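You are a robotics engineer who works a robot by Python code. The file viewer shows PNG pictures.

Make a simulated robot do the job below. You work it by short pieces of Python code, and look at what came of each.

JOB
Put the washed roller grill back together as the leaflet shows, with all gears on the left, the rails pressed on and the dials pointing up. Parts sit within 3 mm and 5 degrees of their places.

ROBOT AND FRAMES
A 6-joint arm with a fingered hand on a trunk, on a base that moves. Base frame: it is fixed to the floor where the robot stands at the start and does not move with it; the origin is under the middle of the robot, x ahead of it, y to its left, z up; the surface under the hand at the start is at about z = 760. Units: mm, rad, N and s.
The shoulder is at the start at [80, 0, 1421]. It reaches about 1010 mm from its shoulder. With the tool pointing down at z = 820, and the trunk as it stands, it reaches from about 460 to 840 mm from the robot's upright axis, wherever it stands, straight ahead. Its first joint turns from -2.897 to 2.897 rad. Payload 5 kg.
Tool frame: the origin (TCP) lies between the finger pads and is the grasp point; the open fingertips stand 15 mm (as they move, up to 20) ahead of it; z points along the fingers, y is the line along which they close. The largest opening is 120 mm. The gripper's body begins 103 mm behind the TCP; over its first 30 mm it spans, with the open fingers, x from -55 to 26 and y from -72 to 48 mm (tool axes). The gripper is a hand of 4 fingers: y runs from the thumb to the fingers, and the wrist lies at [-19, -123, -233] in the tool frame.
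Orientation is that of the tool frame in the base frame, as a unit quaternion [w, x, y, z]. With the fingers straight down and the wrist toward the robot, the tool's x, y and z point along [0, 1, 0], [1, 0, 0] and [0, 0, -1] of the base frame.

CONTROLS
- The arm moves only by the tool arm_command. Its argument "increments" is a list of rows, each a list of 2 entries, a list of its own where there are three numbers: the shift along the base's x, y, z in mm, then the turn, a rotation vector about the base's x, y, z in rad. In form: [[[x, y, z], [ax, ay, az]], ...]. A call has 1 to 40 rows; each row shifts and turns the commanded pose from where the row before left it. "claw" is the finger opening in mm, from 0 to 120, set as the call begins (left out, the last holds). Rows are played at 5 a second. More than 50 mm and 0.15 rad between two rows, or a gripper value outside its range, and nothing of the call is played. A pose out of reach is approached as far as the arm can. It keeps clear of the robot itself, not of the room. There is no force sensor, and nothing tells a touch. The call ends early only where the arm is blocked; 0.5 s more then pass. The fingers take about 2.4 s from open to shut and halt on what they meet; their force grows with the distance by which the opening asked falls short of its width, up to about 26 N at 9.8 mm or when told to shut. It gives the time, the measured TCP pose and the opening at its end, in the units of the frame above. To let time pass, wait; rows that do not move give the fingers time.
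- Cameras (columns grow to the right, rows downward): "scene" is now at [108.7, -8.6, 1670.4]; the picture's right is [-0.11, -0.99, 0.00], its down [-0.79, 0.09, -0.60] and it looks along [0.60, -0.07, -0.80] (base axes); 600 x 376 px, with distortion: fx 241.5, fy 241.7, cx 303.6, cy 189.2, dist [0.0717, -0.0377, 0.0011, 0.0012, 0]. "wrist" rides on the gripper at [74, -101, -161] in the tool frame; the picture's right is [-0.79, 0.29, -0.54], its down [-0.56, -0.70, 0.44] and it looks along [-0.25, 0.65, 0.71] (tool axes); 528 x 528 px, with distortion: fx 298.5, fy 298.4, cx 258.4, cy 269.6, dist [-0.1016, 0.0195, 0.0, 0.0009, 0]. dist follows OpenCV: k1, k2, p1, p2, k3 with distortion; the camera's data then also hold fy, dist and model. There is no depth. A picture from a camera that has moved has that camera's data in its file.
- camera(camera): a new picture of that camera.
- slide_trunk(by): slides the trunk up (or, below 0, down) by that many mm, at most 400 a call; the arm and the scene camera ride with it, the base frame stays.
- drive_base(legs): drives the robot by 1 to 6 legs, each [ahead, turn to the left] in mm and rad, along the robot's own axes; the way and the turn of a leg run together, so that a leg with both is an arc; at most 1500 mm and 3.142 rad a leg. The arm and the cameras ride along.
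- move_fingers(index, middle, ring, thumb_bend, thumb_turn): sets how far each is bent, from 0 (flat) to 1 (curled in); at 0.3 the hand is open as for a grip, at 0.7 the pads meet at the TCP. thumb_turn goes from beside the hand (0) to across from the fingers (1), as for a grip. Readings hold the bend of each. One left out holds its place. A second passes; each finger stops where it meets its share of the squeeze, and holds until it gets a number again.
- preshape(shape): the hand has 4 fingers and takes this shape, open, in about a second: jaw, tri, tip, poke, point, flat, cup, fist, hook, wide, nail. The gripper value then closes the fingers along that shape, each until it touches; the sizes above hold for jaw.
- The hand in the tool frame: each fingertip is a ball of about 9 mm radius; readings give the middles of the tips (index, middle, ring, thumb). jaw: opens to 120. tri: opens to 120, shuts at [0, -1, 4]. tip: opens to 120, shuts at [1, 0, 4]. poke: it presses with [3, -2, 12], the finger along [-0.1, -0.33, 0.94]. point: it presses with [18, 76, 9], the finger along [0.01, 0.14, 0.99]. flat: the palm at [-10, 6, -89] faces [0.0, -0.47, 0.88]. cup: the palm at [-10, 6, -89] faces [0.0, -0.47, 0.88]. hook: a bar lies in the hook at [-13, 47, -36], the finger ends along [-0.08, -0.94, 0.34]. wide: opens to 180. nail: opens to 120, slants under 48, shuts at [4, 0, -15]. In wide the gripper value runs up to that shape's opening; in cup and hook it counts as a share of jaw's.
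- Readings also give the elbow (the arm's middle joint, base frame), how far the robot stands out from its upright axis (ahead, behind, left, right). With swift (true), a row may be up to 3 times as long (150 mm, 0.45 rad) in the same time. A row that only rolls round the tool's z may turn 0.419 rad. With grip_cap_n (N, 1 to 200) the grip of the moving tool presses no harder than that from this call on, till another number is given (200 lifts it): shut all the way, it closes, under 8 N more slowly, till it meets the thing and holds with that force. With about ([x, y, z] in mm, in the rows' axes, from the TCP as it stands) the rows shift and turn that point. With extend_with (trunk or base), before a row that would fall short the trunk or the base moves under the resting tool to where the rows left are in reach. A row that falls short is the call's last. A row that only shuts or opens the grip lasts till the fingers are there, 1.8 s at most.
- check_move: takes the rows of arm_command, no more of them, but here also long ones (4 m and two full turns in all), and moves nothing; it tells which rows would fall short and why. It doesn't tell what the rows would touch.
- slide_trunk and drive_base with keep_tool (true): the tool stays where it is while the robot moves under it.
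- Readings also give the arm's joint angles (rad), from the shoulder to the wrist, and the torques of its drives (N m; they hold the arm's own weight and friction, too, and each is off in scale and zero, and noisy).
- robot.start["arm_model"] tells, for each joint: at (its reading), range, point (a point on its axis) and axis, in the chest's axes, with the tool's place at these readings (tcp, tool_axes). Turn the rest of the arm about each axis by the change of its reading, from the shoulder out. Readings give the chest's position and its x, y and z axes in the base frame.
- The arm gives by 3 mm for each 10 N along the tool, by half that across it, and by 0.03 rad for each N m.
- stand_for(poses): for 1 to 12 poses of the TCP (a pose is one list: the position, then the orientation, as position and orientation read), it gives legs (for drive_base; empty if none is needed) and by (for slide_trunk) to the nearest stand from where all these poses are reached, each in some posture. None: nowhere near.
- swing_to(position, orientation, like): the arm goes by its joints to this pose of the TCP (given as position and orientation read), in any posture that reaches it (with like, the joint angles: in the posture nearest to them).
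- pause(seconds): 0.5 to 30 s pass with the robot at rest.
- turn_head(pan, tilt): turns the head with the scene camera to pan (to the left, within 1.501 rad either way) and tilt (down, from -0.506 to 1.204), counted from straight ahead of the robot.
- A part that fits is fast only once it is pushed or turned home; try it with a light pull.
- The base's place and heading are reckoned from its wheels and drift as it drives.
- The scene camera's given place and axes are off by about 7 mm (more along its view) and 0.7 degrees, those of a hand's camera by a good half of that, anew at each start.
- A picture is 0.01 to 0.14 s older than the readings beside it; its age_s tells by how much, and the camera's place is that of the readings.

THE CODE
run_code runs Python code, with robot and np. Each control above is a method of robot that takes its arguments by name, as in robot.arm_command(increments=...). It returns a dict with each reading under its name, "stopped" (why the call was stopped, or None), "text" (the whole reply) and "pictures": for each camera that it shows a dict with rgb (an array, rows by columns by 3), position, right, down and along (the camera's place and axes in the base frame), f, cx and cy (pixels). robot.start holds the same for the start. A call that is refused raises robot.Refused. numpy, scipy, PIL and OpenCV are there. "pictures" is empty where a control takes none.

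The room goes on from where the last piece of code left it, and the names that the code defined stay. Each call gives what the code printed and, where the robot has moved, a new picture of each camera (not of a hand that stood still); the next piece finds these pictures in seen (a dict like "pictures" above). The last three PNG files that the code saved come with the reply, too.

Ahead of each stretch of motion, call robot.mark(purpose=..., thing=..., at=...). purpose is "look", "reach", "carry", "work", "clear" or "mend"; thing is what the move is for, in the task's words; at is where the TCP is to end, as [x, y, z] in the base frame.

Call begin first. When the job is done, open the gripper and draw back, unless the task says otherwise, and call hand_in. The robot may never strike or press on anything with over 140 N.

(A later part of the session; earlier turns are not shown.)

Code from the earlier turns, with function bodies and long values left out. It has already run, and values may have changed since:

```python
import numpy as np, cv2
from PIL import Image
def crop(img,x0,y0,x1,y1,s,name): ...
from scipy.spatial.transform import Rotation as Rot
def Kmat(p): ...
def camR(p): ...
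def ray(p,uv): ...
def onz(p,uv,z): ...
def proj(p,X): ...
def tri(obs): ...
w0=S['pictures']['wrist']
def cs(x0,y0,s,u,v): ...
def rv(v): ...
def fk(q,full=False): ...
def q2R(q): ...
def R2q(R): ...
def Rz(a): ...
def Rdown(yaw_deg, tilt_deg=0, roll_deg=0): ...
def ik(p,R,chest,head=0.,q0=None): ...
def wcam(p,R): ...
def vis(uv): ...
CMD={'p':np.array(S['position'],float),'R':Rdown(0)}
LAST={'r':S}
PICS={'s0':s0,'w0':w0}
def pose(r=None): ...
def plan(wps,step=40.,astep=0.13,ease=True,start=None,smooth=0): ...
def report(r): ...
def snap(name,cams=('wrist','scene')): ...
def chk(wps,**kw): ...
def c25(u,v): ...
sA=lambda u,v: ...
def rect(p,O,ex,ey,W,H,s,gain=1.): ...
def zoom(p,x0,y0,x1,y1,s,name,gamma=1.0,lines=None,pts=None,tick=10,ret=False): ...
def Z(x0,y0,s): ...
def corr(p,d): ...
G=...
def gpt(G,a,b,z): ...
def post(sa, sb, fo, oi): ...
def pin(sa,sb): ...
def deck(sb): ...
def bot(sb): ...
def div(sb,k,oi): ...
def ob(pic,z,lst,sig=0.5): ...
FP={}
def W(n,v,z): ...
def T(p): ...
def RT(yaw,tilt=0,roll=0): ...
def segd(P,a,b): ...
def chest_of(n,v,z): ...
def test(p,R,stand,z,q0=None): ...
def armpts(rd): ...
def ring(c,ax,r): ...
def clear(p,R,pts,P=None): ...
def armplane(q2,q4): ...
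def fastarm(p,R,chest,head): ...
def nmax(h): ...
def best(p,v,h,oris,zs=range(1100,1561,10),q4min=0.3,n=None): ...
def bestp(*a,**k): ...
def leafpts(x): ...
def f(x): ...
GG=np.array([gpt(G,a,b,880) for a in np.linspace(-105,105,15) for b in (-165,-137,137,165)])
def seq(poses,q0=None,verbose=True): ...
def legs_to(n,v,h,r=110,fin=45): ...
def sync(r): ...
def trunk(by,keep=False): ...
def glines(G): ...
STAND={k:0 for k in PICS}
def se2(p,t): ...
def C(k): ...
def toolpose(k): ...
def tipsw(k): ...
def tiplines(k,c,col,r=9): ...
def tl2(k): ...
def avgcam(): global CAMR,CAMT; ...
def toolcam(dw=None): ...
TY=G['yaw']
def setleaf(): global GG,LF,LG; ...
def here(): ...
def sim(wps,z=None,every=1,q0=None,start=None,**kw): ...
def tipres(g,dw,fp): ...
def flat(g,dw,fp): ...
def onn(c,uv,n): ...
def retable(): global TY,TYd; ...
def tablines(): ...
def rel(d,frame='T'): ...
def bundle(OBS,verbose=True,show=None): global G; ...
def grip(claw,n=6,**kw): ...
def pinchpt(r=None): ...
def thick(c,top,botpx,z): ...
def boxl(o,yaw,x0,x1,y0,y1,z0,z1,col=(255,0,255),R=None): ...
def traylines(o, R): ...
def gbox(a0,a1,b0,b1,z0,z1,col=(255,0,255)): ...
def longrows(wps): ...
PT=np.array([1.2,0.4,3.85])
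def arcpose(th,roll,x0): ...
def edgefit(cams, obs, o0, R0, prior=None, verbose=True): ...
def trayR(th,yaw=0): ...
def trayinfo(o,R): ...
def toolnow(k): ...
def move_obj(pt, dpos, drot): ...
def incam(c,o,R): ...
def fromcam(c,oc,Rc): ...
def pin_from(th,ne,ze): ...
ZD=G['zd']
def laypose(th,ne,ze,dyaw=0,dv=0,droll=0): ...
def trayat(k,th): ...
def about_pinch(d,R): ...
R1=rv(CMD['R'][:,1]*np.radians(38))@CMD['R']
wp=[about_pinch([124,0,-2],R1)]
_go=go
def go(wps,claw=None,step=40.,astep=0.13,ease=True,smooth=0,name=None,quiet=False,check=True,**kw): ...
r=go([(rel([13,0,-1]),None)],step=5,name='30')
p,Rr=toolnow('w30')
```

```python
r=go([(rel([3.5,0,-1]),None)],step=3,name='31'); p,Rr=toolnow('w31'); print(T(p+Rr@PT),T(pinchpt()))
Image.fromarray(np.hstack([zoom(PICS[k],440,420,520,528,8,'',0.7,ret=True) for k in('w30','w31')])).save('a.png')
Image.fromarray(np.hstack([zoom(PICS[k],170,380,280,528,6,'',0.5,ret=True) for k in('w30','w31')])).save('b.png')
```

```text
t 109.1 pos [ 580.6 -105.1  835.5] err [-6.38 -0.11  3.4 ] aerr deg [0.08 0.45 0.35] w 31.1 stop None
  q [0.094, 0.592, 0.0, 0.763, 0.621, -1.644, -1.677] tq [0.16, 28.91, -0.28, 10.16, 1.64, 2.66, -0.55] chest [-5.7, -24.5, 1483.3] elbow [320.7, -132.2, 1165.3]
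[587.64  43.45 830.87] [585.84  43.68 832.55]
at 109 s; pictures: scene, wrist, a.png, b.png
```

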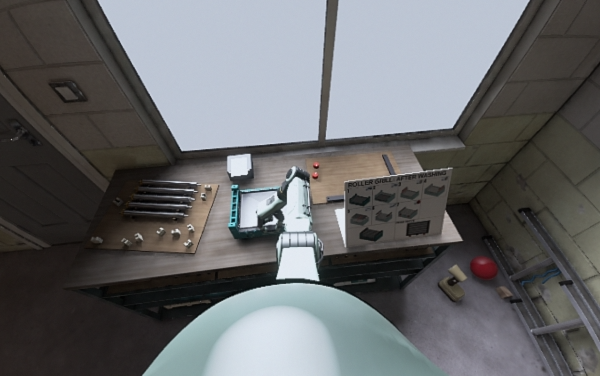

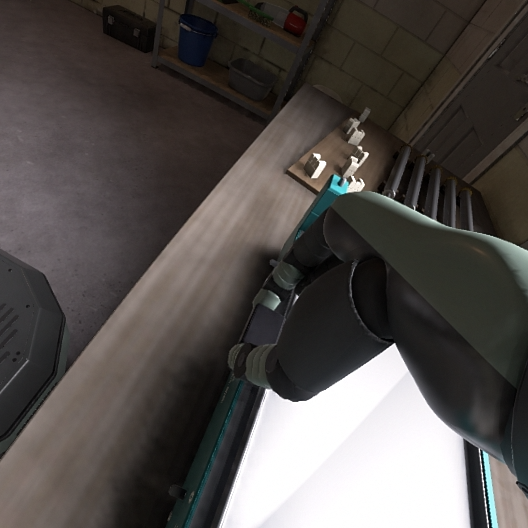

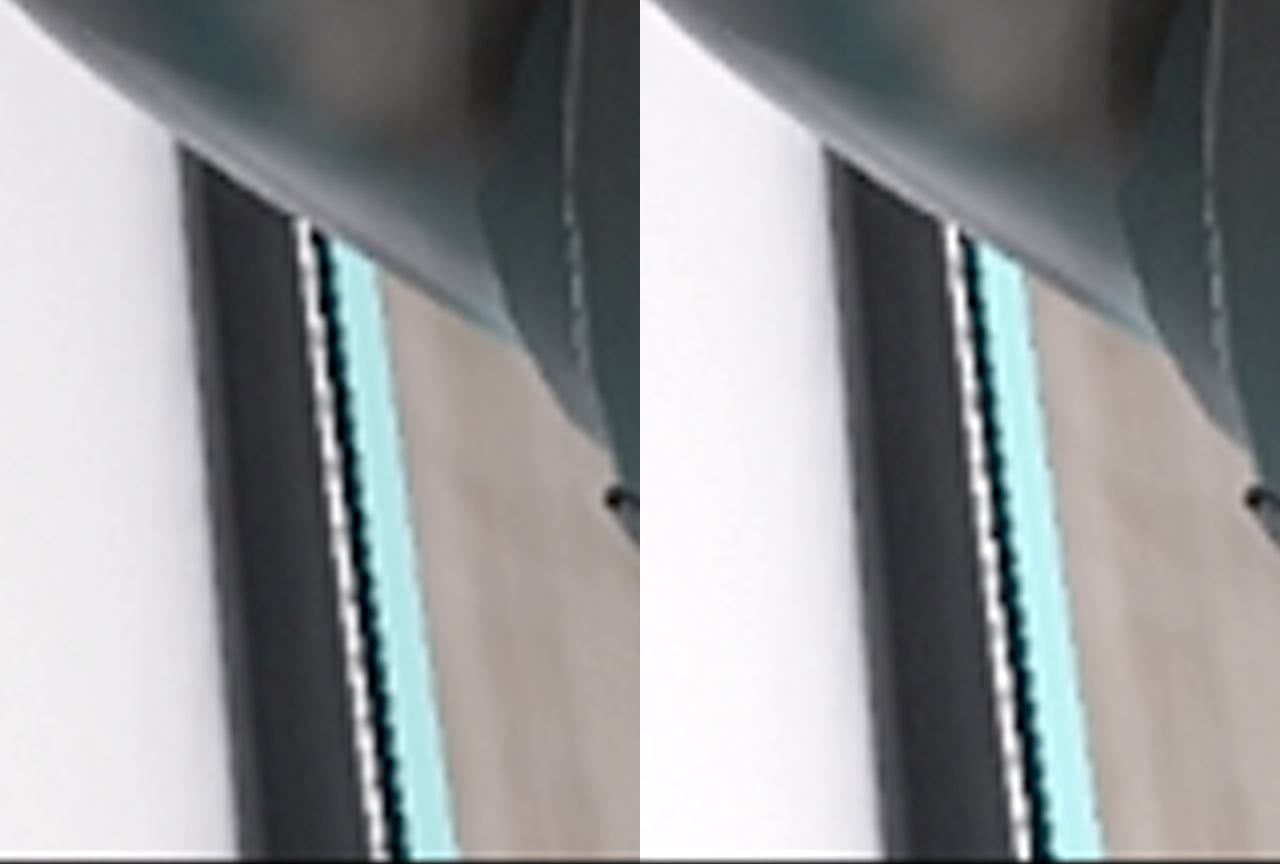

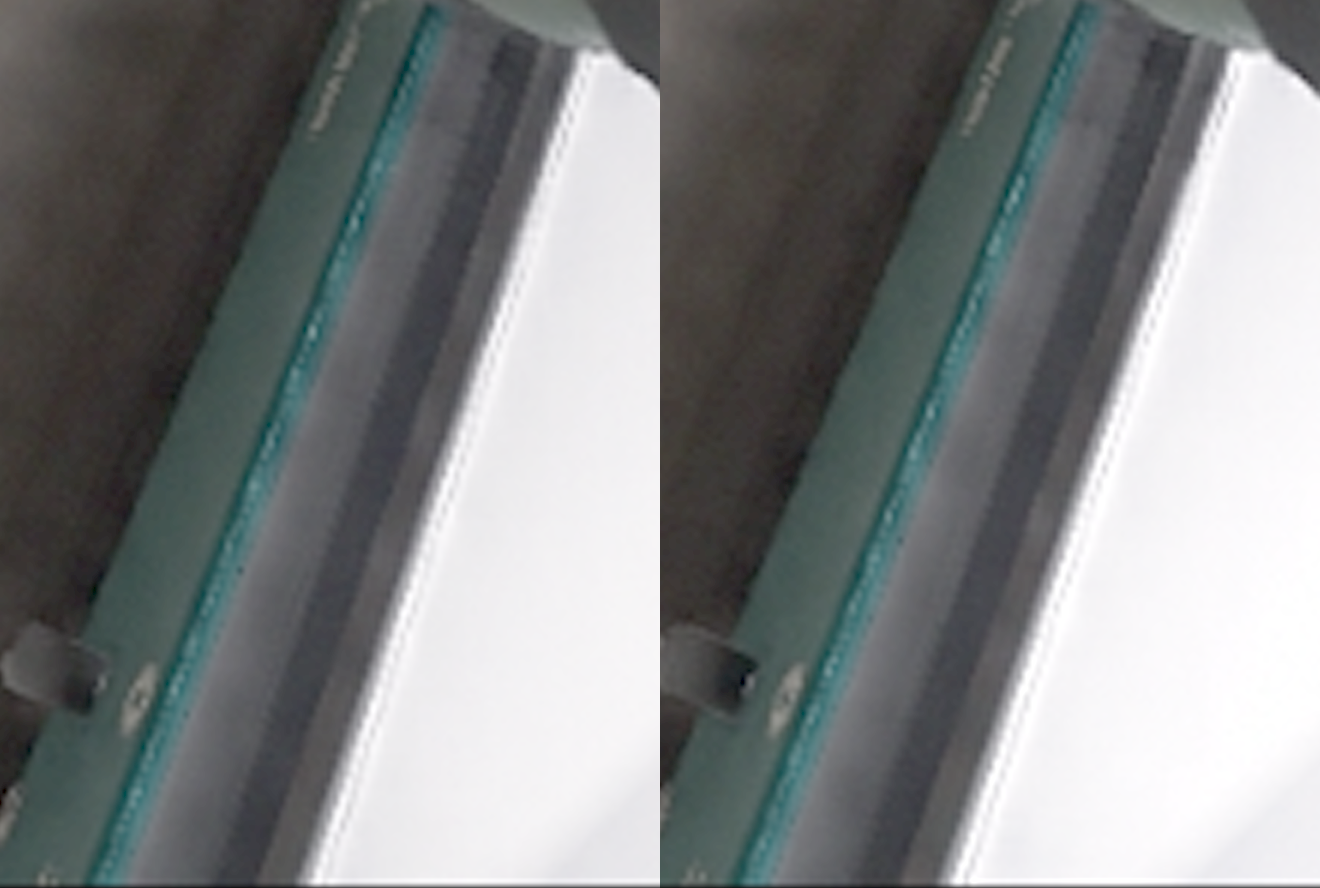

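```python
robot.mark(purpose='clear',thing='drip tray',at=W(560,60,930).tolist())
go([(rel([-5.5,0,-2.5]),None)],step=4,quiet=True)
r=grip(50,1)
r=go([(rel([-6,0,30]),None),(W(555,70,960),RT(50,0,0))],step=30,smooth=1,name='32')
c=C('w32'); Image.fromarray(zoom(c,0,0,528,528,2.5,'',0.6,lines=glines(G),ret=True)).save('a.png')
zoom(C('s32'),215,170,335,260,10,'b.png',0.7)
```

```text
t 111.5 pos [ 581.5 -104.9  831.6] err [-0.16 -1.27  2.  ] aerr deg [-0.11 -0.1   0.12] w 47.5 stop None
  q [0.094, 0.578, 0.0, 0.785, 0.621, -1.642, -1.676] tq [0.97, 24.2, -0.09, 7.25, 1.48, -0.17, -0.02] chest [-4.4, -25.5, 1482.2] elbow [313.9, -129.2, 1162.5]
  tips [[1.4, 30.2, 3.9], [-12.2, -3.9, -58.0], [-32.8, -7.2, -67.1], [2.6, -28.2, 2.9]] bend [0.56, 0.94, 0.96, 0.56, 1.0]
t 113.7 pos [554.6 -71.2 962.3] err [-0.42 -1.38  2.3 ] aerr deg [-0.05 -0.1  -0.  ] w 50.5 stop None
  q [0.033, 0.11, 0.0, 1.908, 0.492, -1.58, -0.789] tq [1.58, 14.59, -0.06, 8.25, 1.05, 0.8, 0.1] chest [-3.4, -24.3, 1482.2] elbow [152.9, -67.1, 1084.4]
at 114 s; pictures: scene, wrist, a.png, b.png
```

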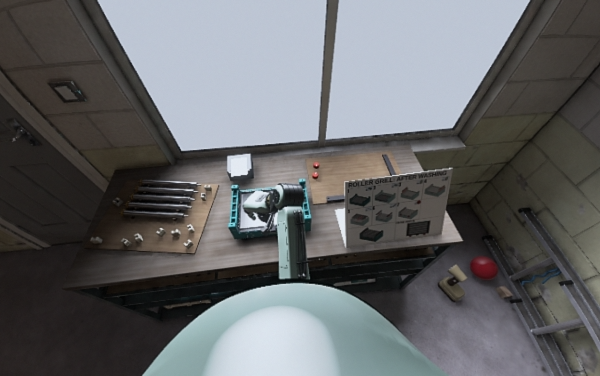

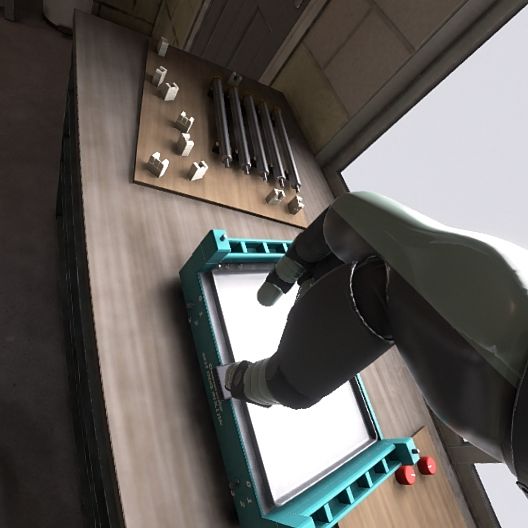

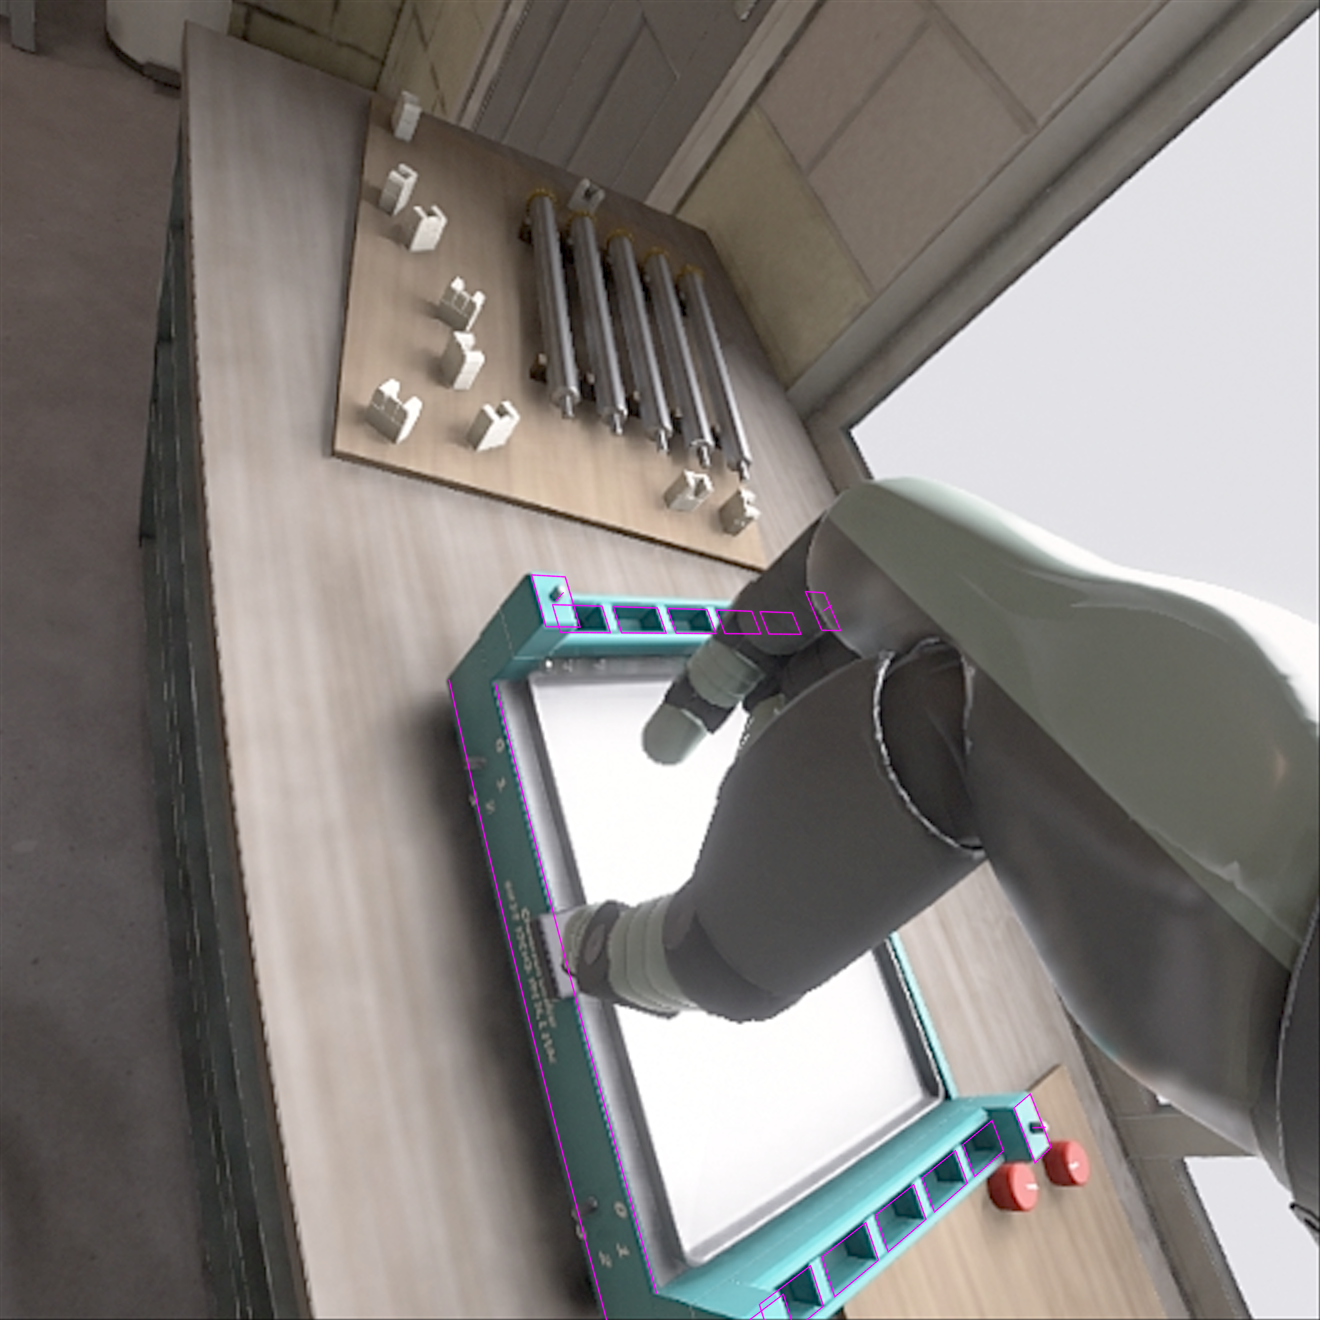

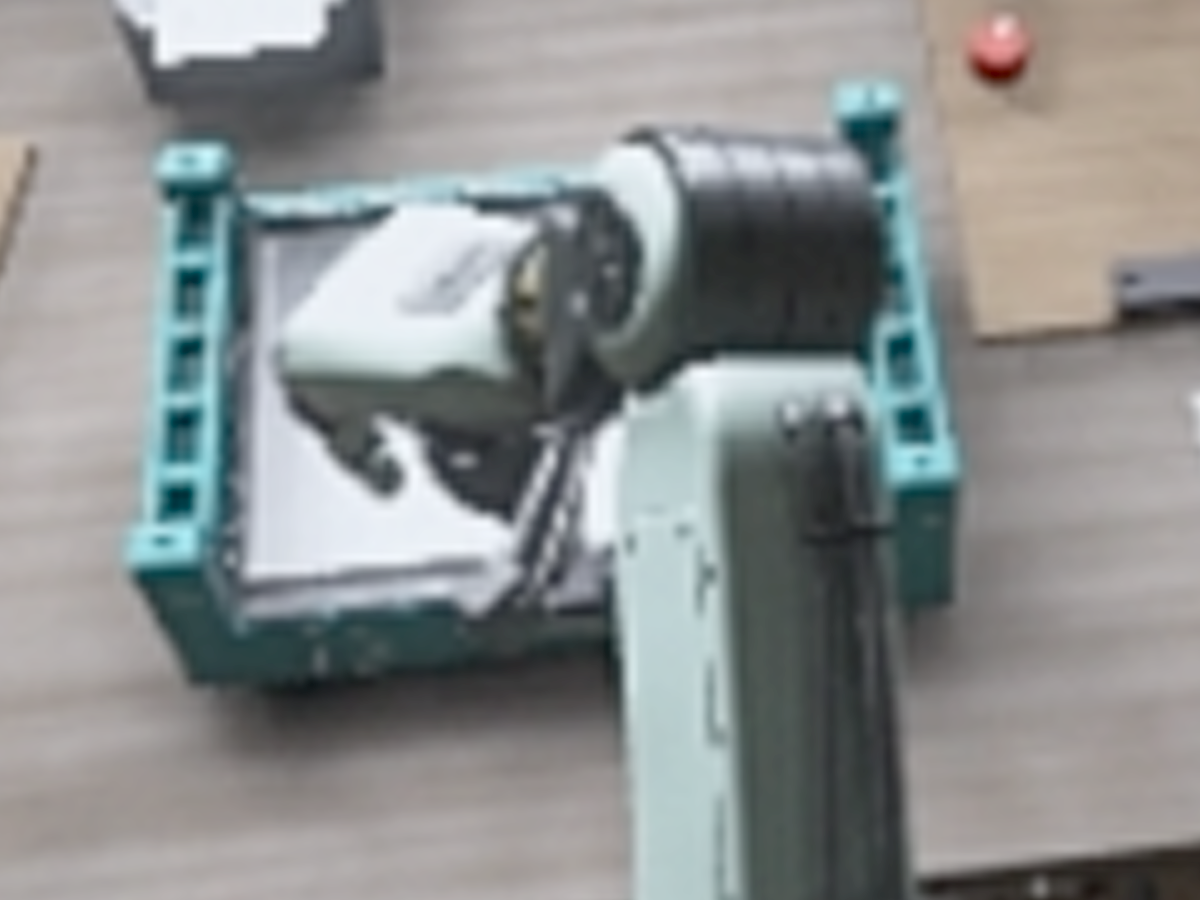

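```python
for k in PICS: STAND.setdefault(k,3)
t=[zoom(w0,x-20,y-20,x+20,y+20,11,'',0.7,ret=True) for x,y in ((38,262),(64,301),(105,328),(59,370),(199,272),(222,263),(48,108))]
t.append(zoom(PICS['w1'],62,61,102,101,11,'',0.7,ret=True)); t.append(zoom(PICS['w1'],88,62,128,102,11,'',0.7,ret=True))
Image.fromarray(np.vstack([np.hstack(t[i:i+3]) for i in(0,3,6)])).save('a.png')
zoom(PICS['w32'],130,25,310,225,7,'b.png',0.7)
```

```text
at 114 s; pictures: a.png, b.png
```

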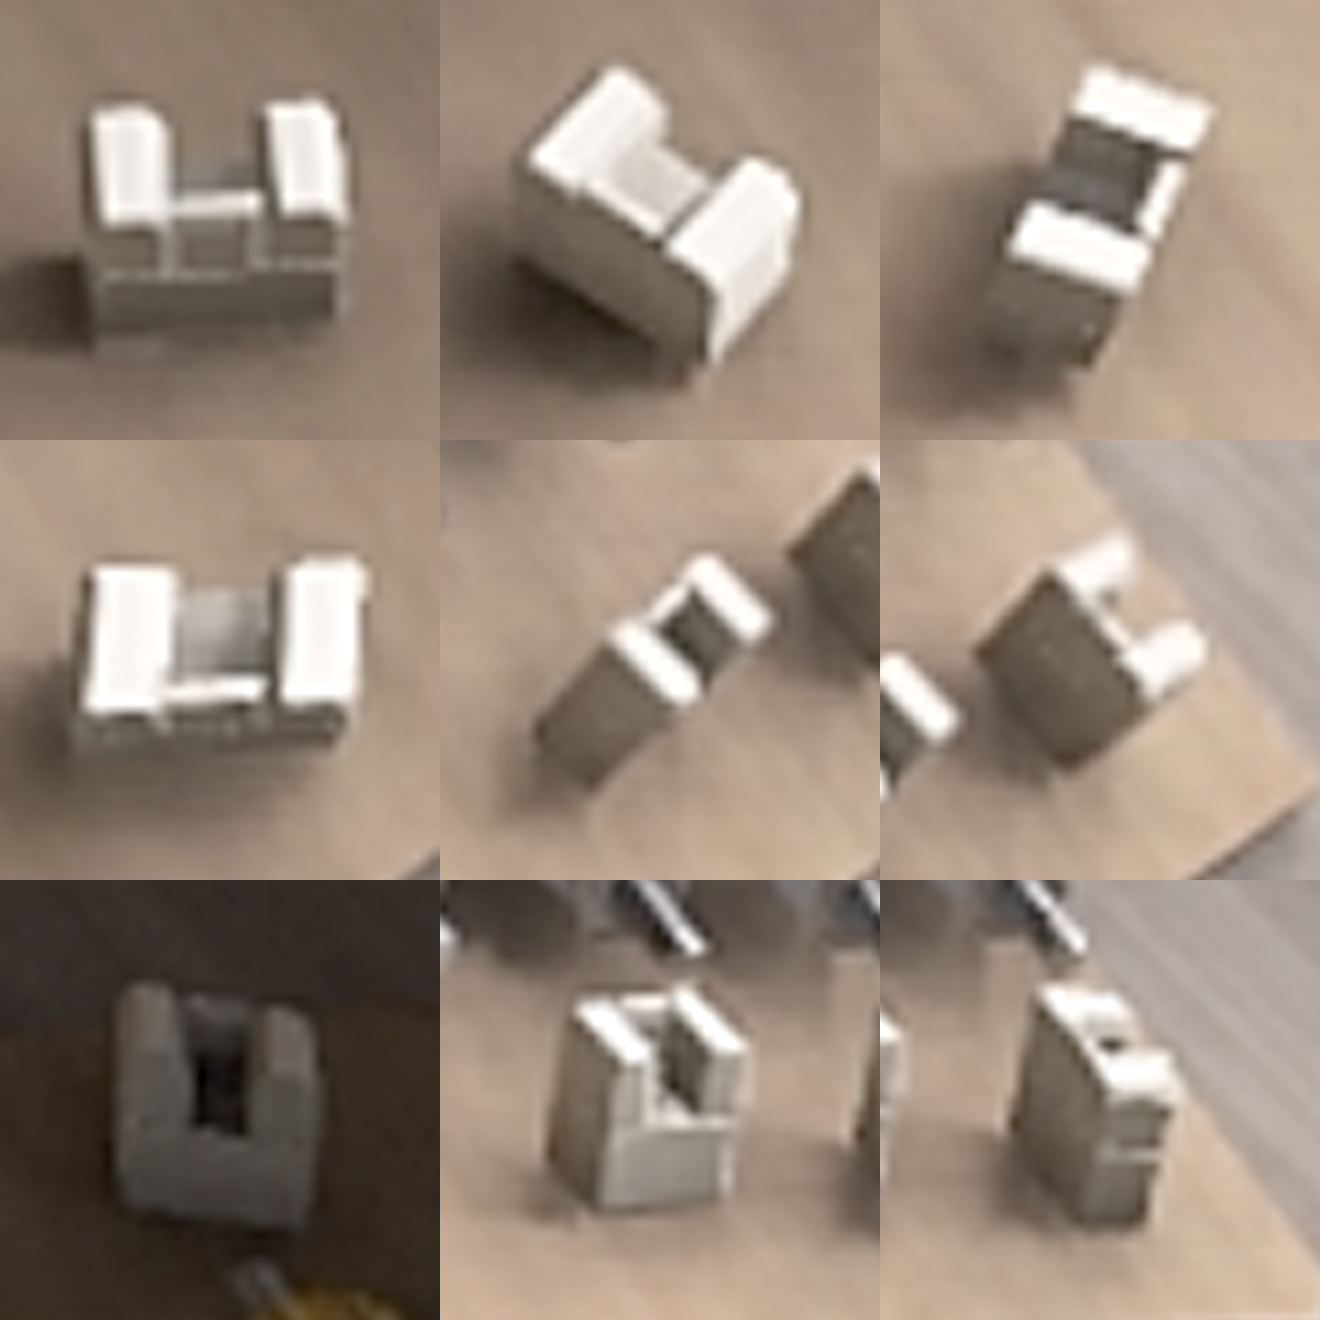

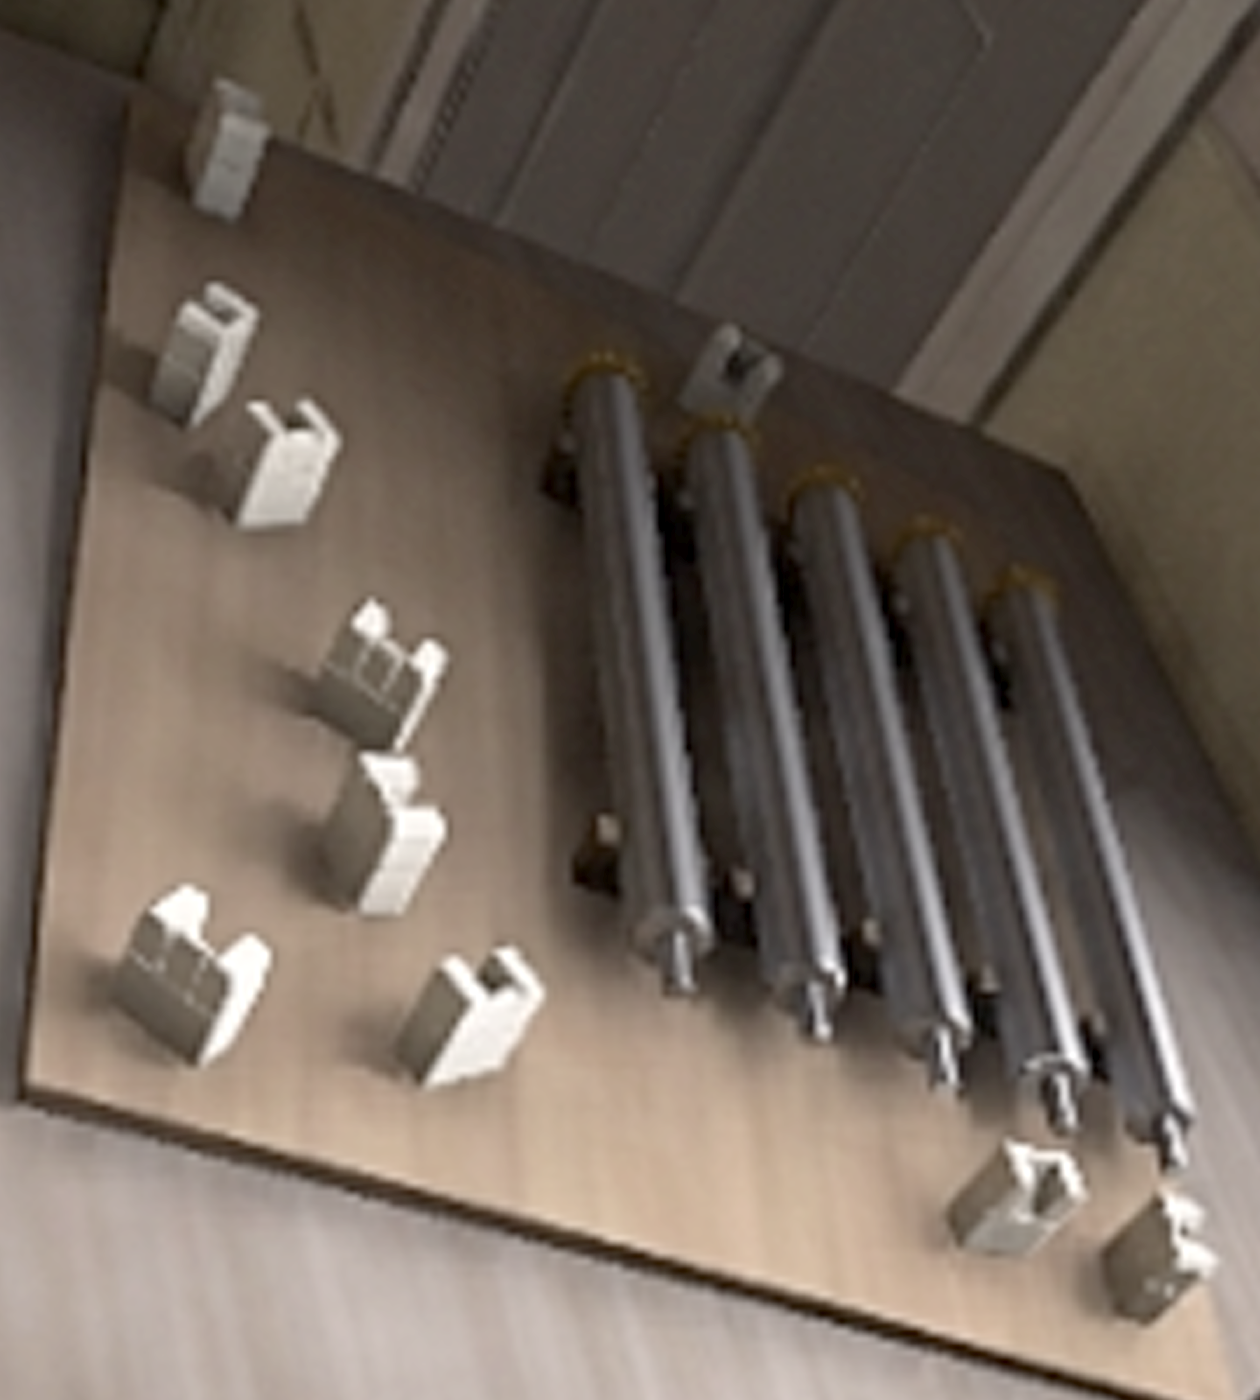

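```python
from scipy.ndimage import gaussian_filter, map_coordinates
BD=dict(l=28.,t=14.,h=30.,hb=17.,s=10.,w=2.5,hw=28.)
def bboxes(D=None):
    D=D or BD; l,t=D['l']/2,D['t']/2
    return np.array([[[-l,-t,0],[l,t,D['hb']]],[[-l,-t,D['hb']],[-D['s']/2,t,D['h']]],[[D['s']/2,-t,D['hb']],[l,t,D['h']]],[[-D['s']/2,t-D['w'],D['hb']],[D['s']/2,t,D['hw']]]])
def cast(o,d,boxes):
    # o (3,), d (N,3) in model frame -> depth, face id (axis*2+side), box id
    best=np.full(len(d),np.inf); face=np.full(len(d),-1); bid=np.full(len(d),-1); inv=1/np.where(np.abs(d)<1e-9,1e-9,d)
    for i,(a,b) in enumerate(boxes):
        t0=(a-o)*inv; t1=(b-o)*inv; tn=np.minimum(t0,t1); tf=np.maximum(t0,t1); ax=tn.argmax(1); n=tn.max(1); hit=(n<tf.min(1))&(n>0)&(n<best)
        best[hit]=n[hit]; face[hit]=(ax*2+(d[np.arange(len(d)),ax]<0))[hit]; bid[hit]=i
    return best,face,bid
class Patch:
    def __init__(s,c,center,rad,mask=None,ss=3):
        uv=proj(c,center)[0]; dist=(np.array(center)-c['position'])@c['along']; r=int(np.ceil(rad*c['f']/dist*1.15))+2; H,Wd=c['rgb'].shape[:2]
        s.x0,s.y0=max(0,int(uv[0])-r),max(0,int(uv[1])-r); s.x1,s.y1=min(Wd,int(uv[0])+r+1),min(H,int(uv[1])+r+1); s.ss=ss; s.c=c
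        s.h,s.w=s.y1-s.y0,s.x1-s.x0; u,v=np.meshgrid(s.x0+(np.arange(s.w*ss)+.5)/ss-.5,s.y0+(np.arange(s.h*ss)+.5)/ss-.5)
        s.d=ray(c,np.c_[u.ravel(),v.ravel()]); s.I=np.sqrt(c['rgb'][s.y0:s.y1,s.x0:s.x1].reshape(-1,3)/255.)
        s.ok=np.ones(s.h*s.w,bool) if mask is None else mask[s.y0:s.y1,s.x0:s.x1].ravel()==0
        U,V=np.meshgrid(np.linspace(-1,1,s.w),np.linspace(-1,1,s.h)); s.U,s.V=U.ravel(),V.ravel()
    def cover(s,o,R,boxes):
        t,f,b=cast(R.T@(s.c['position']-o),s.d@R,boxes); P=R.T@(s.c['position']-o)+(s.d@R)*np.where(np.isfinite(t),t,0)[:,None]
        inner=(np.abs(P[:,0])<boxes[2,0,0]+0.05)&(P[:,1]<boxes[0,1,1]-0.05)&(P[:,2]>boxes[0,1,2]-0.05)&(P[:,2]<boxes[3,1,2]-0.05)&(f>=0)
        lab=np.where(f<0,-1,f+6*inner); out=[]
        for k in range(12):
            m=lab==k
            if m.any(): out.append(gaussian_filter(m.reshape(s.h,s.ss,s.w,s.ss).mean((1,3)),0.55).ravel())
        return np.array(out).T if out else np.zeros((s.h*s.w,0))
    def res(s,o,R,boxes):
        Cv=s.cover(o,R,boxes); bg=1-Cv.sum(1); U,V=s.U,s.V
        A=np.c_[Cv,bg[:,None]*np.c_[np.ones_like(U),U,V,U*U,U*V,V*V]][s.ok]; I=s.I[s.ok]
        co=np.linalg.solve(A.T@A+1e-3*np.eye(A.shape[1]),A.T@I); e=I-A@co
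        lum=e.mean(1,keepdims=True); return np.c_[lum,2.5*(e-lum)].ravel()
def gn(f,x,h,it=8):
    x=np.array(x,float); h=np.array(h,float); r=f(x)
    for _ in range(it):
        J=np.array([(f(x+np.eye(len(x))[i]*h[i])-f(x-np.eye(len(x))[i]*h[i]))/2 for i in range(len(x))]).T
        dx=-np.linalg.solve(J.T@J+1e-6*np.eye(len(x)),J.T@r); ok=False
        for a in (2,1,0.4):
            r2=f(x+a*dx*h)
            if r2@r2<r@r: x=x+a*dx*h; r=r2; ok=True; break
        if not ok or np.abs(dx).max()<0.08: break
    return x,r@r
ZM=FP['matL_FR'][2]; c=C('w32'); z=Z(130,25,7)
def init(p0,p1,kind,closed):
    a,b=onz(c,[z(*p0),z(*p1)],ZM); e=(b-a)/np.linalg.norm(b-a); nn=np.cross(e,[0,0,1]); nn*=np.sign(nn@(c['position']-a)); m=(a+b)/2
    if kind=='long': ctr=m-7*nn; y=nn if closed else -nn
    else: ctr=m-14*nn; y=e if closed else -e
    return np.array([ctr[0],ctr[1],np.arctan2(y[1],y[0])-np.pi/2])
BL={'A':init((112,1000),(197,1066),'long',1),'B':init((428,1086),(505,1060),'long',1),'C':init((320,860),(362,912),'long',1),'D':init((312,700),(393,752),'long',1),'E':init((243,528),(305,522),'long',1),'F':init((185,427),(222,398),'long',1),'G':init((195,205),(235,220),'end',1),'I':init((978,1252),(1030,1250),'long',0),'J':init((1102,1275),(1142,1322),'long',1)}
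c=C('w0'); z=lambda u,v:(28+u/11,88+(v-880)/11); BL['H']=init((125,1205),(300,1230),'long',0)
def bpose(x): return np.array([x[0],x[1],ZM]),Rz(x[2])
def bshow(k,x): print(k,T([x[0],x[1],0])[:2],'closed face heading',round((np.degrees(x[2]-TY)+90+180)%360-180,1))
for k in sorted(BL): bshow(k,BL[k])
```

```text
A [590.1  394.11] closed face heading -133.4
B [663.19 398.13] closed face heading -61.8
C [649.79 454.09] closed face heading -152.3
D [663.14 521.76] closed face heading -122.3
E [647.   603.95] closed face heading -60.7
F [630.11 647.62] closed face heading -34.5
G [656.87 774.24] closed face heading -0.8
H [847.92 745.73] closed face heading 58.0
I [831.41 363.8 ] closed face heading 99.4
J [881.15 348.18] closed face heading -150.0
at 114 s; pictures: none, as the robot has not moved
```

```python
import time
VIEWS={'A':['w0','w32','w25'],'B':['w0','w32','w25'],'C':['w0','w32','w25'],'D':['w0','w32','w25'],'E':['w32','w25','s17'],'F':['w32','w23','s17'],'G':['w32','s9','s14'],'H':['w0','s17'],'I':['w0','w1','w32'],'J':['w0','w1','w32']}
def blines(o,R,col=(255,0,255)):
    L=[]
    for a,b in bboxes(): L+=boxl(o,0,a[0],b[0],a[1],b[1],a[2],b[2],col,R)
    return L
def vedges(c,o,R,boxes,col=(255,0,255),n=12):
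    L=[]; oc=R.T@(c['position']-o)
    for a,b in boxes:
        for l,_ in boxl([0,0,0],0,a[0],b[0],a[1],b[1],a[2],b[2]):
            for A,B in zip(l[:-1],l[1:]):
                P=np.linspace(A,B,n+1); M=(P[:-1]+P[1:])/2; d=M-oc; dist=np.linalg.norm(d,axis=1); t,_,_=cast(oc,d/dist[:,None],boxes)
                for i in np.where(t>dist-0.3)[0]: L.append(([o+R@P[i],o+R@P[i+1]],col))
    return L
t0=time.time(); PAT={}
for k in sorted(BL):
    PAT[k]=[Patch(C(v),bpose(BL[k])[0]+[0,0,15],24) for v in VIEWS[k]]
    def f(x,D=None): return np.concatenate([p.res(*bpose(x),bboxes(D)) for p in PAT[k]])
    cands=[gn(f,BL[k]+[0,0,a],[.6,.6,.03],6) for a in (0,np.pi)]
    x,cst=min(cands,key=lambda r:r[1]); BL[k]=gn(f,x,[.3,.3,.015],4)[0]; bshow(k,BL[k]); print('   ',[round(r[1],2) for r in cands])
print(time.time()-t0)
def sheet(keys,name,s=8,r=18):
    t=[]
    for k in keys:
        for v in VIEWS[k][:2]:
            c=C(v); o,R=bpose(BL[k]); u=proj(c,o+[0,0,15])[0]; t.append(zoom(c,int(u[0])-r,int(u[1])-r,int(u[0])+r,int(u[1])+r,s,'',0.7,lines=vedges(c,o,R,bboxes()),ret=True))
    while len(t)%5: t.append(t[0]*0)
    Image.fromarray(np.vstack([np.hstack(t[i:i+5]) for i in range(0,len(t),5)])).save(name)
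sheet(sorted(BL),'a.png')
```

```text
A [589.54 390.8 ] closed face heading -140.2
    [np.float64(44.83), np.float64(44.93)]
B [661.37 394.21] closed face heading 114.4
    [np.float64(30.42), np.float64(30.32)]
C [650.08 453.2 ] closed face heading -171.2
    [np.float64(34.05), np.float64(35.96)]
D [660.45 514.82] closed face heading -131.2
    [np.float64(29.33), np.float64(33.11)]
E [646.67 604.24] closed face heading -60.8
    [np.float64(12.27), np.float64(12.59)]
F [631.13 646.28] closed face heading -32.5
    [np.float64(13.6), np.float64(13.91)]
G [658.39 771.62] closed face heading -6.6
    [np.float64(3.57), np.float64(3.57)]
H [848.3  746.47] closed face heading 60.3
    [np.float64(4.52), np.float64(6.27)]
I [828.5  360.57] closed face heading 88.8
    [np.float64(28.76), np.float64(32.47)]
J [877.92 346.11] closed face heading -10.8
    [np.float64(25.43), np.float64(24.9)]
39.518757581710815
at 114 s; pictures: a.png
```

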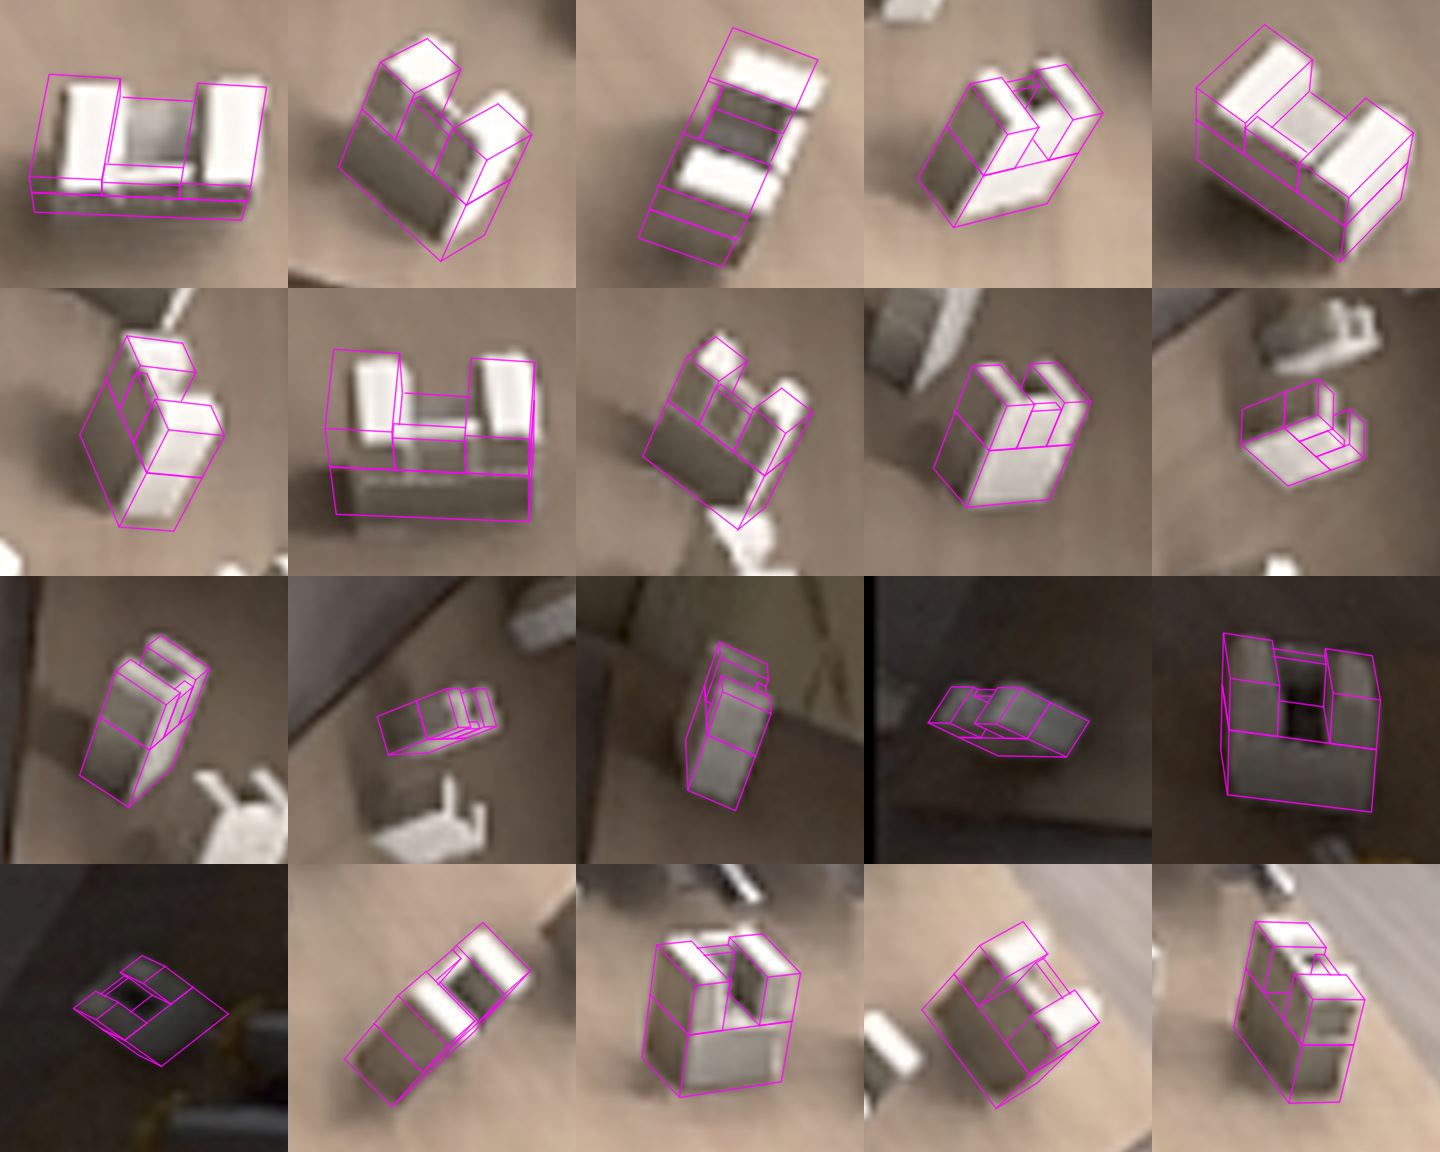

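```python
import inspect, time
zoom(PICS['s32'],0,0,600,376,2.5,'a.png')
zoom(PICS['w32'],0,0,528,528,2.5,'b.png')
print(BD,BL,G)
print({k:(np.round(T(PICS[k]['position'])),) for k in PICS})
```

```text
{'l': 28.0, 't': 14.0, 'h': 30.0, 'hb': 17.0, 's': 10.0, 'w': 2.5, 'hw': 28.0} {'A': array([668.04, 232.4 ,  -4.27]), 'B': array([738.47, 217.89,   0.18]), 'C': array([742.16, 277.83,  -4.81]), 'D': array([767.49, 334.95,  -4.11]), 'E': array([776.32, 425.  ,  -2.88]), 'F': array([771.68, 469.59,  -2.39]), 'G': array([829.17, 584.25,  -1.94]), 'I': array([892.04, 143.85,  -0.27]), 'J': array([936.32, 117.59,  -2.01]), 'H': array([1006.91,  512.79,   -0.77])} {'gx': np.float64(688.4458964501816), 'gy': np.float64(-131.7862670613675), 'yaw': np.float64(-0.25059845856975216), 'z0': np.float64(767.0112324394127), 'A': np.float64(104.22940273934768), 'Bo': np.float64(164.42270702916983), 'Bi': np.float64(137.22706557313694), 'PL': np.float64(18.107517230117736), 'zp': np.float64(876.8409408024031), 'zpin': np.float64(884.1739365635347), 'zd': np.float64(819.0105296379326), 'zw': np.float64(861.0331814902441), 'pitch': np.float64(36.01645376714032), 'pa': np.float64(29.045723244463275), 'pb': np.float64(15.405286569303772)}
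{'s0': (array([ 107.,   19., 1670.]),), 'w0': (array([ 533.,  344., 1185.]),), 'w1': (array([ 433.,  -79., 1170.]),), 's1': (array([ 107.,   18., 1670.]),), 'w2': (array([ 462., -184., 1148.]),), 's2': (array([ 107.,   18., 1670.]),), 'w3': (array([ 616., -271., 1315.]),), 's3': (array([ 267., -322., 1805.]),), 'w4': (array([ 893., -311., 1096.]),), 's4': (array([ 268., -322., 1805.]),), 'w5': (array([ 881., -310.,  965.]),), 's5': (array([ 267., -322., 1700.]),), 'w6': (array([ 885., -308.,  950.]),), 'w7': (array([ 881., -310., 1068.]),), 'w8': (array([ 819., -147., 1316.]),), 's8': (array([ 275.,  -32., 1804.]),), 'w9': (array([1012., -281.,  989.]),), 's9': (array([ 275.,  -32., 1473.]),), 'w10': (array([1011., -281.,  961.]),), 's10': (array([ 273.,  -31., 1473.]),), 'w11': (array([1011., -280.,  960.]),), 'w12': (array([1011., -280.,  981.]),), 's12': (array([ 275.,  -32., 1473.]),), 'w13': (array([ 976., -281., 1077.]),), 's13': (array([ 275.,  -32., 1473.]),), 'w14': (array([ 976., -281., 1176.]),), 's14': (array([ 275.,  -32., 1570.]),), 'w15': (array([ 976., -281., 1176.]),), 's15': (array([ 275.,  -32., 1570.]),), 'w16': (array([1053., -276.,  984.]),), 's16': (array([ 275.,  -32., 1422.]),), 'w17': (array([1053., -275.,  955.]),), 's17': (array([ 275.,  -32., 1390.]),), 'w18': (array([1053., -276.,  951.]),), 'w19': (array([1053., -276., 1040.]),), 'w20': (array([ 963., -258., 1146.]),), 's20': (array([ 275.,  -32., 1479.]),), 'w21': (array([ 963., -260., 1166.]),), 's21': (array([ 275.,  -32., 1479.]),), 'w22': (array([ 798., -258., 1490.]),), 's22': (array([ 109.,  -34., 1800.]),), 'w23': (array([ 340.,  -58., 1191.]),), 's23': (array([ 112.,  -33., 1800.]),), 'w24': (array([ 381.,  -69., 1141.]),), 's24': (array([ 112.,  -33., 1800.]),), 'w25': (array([ 407.,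  -69., 1142.]),), 's25': (array([ 112.,  -33., 1800.]),), 'w26': (array([ 329.,  -67., 1079.]),), 's26': (array([ 111.,  -34., 1800.]),), 'w27': (array([331., -63., 952.]),), 's27': (array([ 112.,  -34., 1800.]),), 'w28': (array([ 542.,  -61., 1006.]),), 's28': (array([ 112.,  -33., 1800.]),), 'w29': (array([ 542.,  -61., 1007.]),), 's29': (array([ 112.,  -34., 1732.]),), 'w30': (array([ 553.,  -61., 1007.]),), 's30': (array([ 110.,  -34., 1733.]),), 'w31': (array([ 555.,  -60., 1007.]),), 's31': (array([ 109.,  -34., 1733.]),), 'w32': (array([ 433.,   39., 1123.]),), 's32': (array([ 112.,  -33., 1732.]),)}
at 114 s; pictures: a.png, b.png
```

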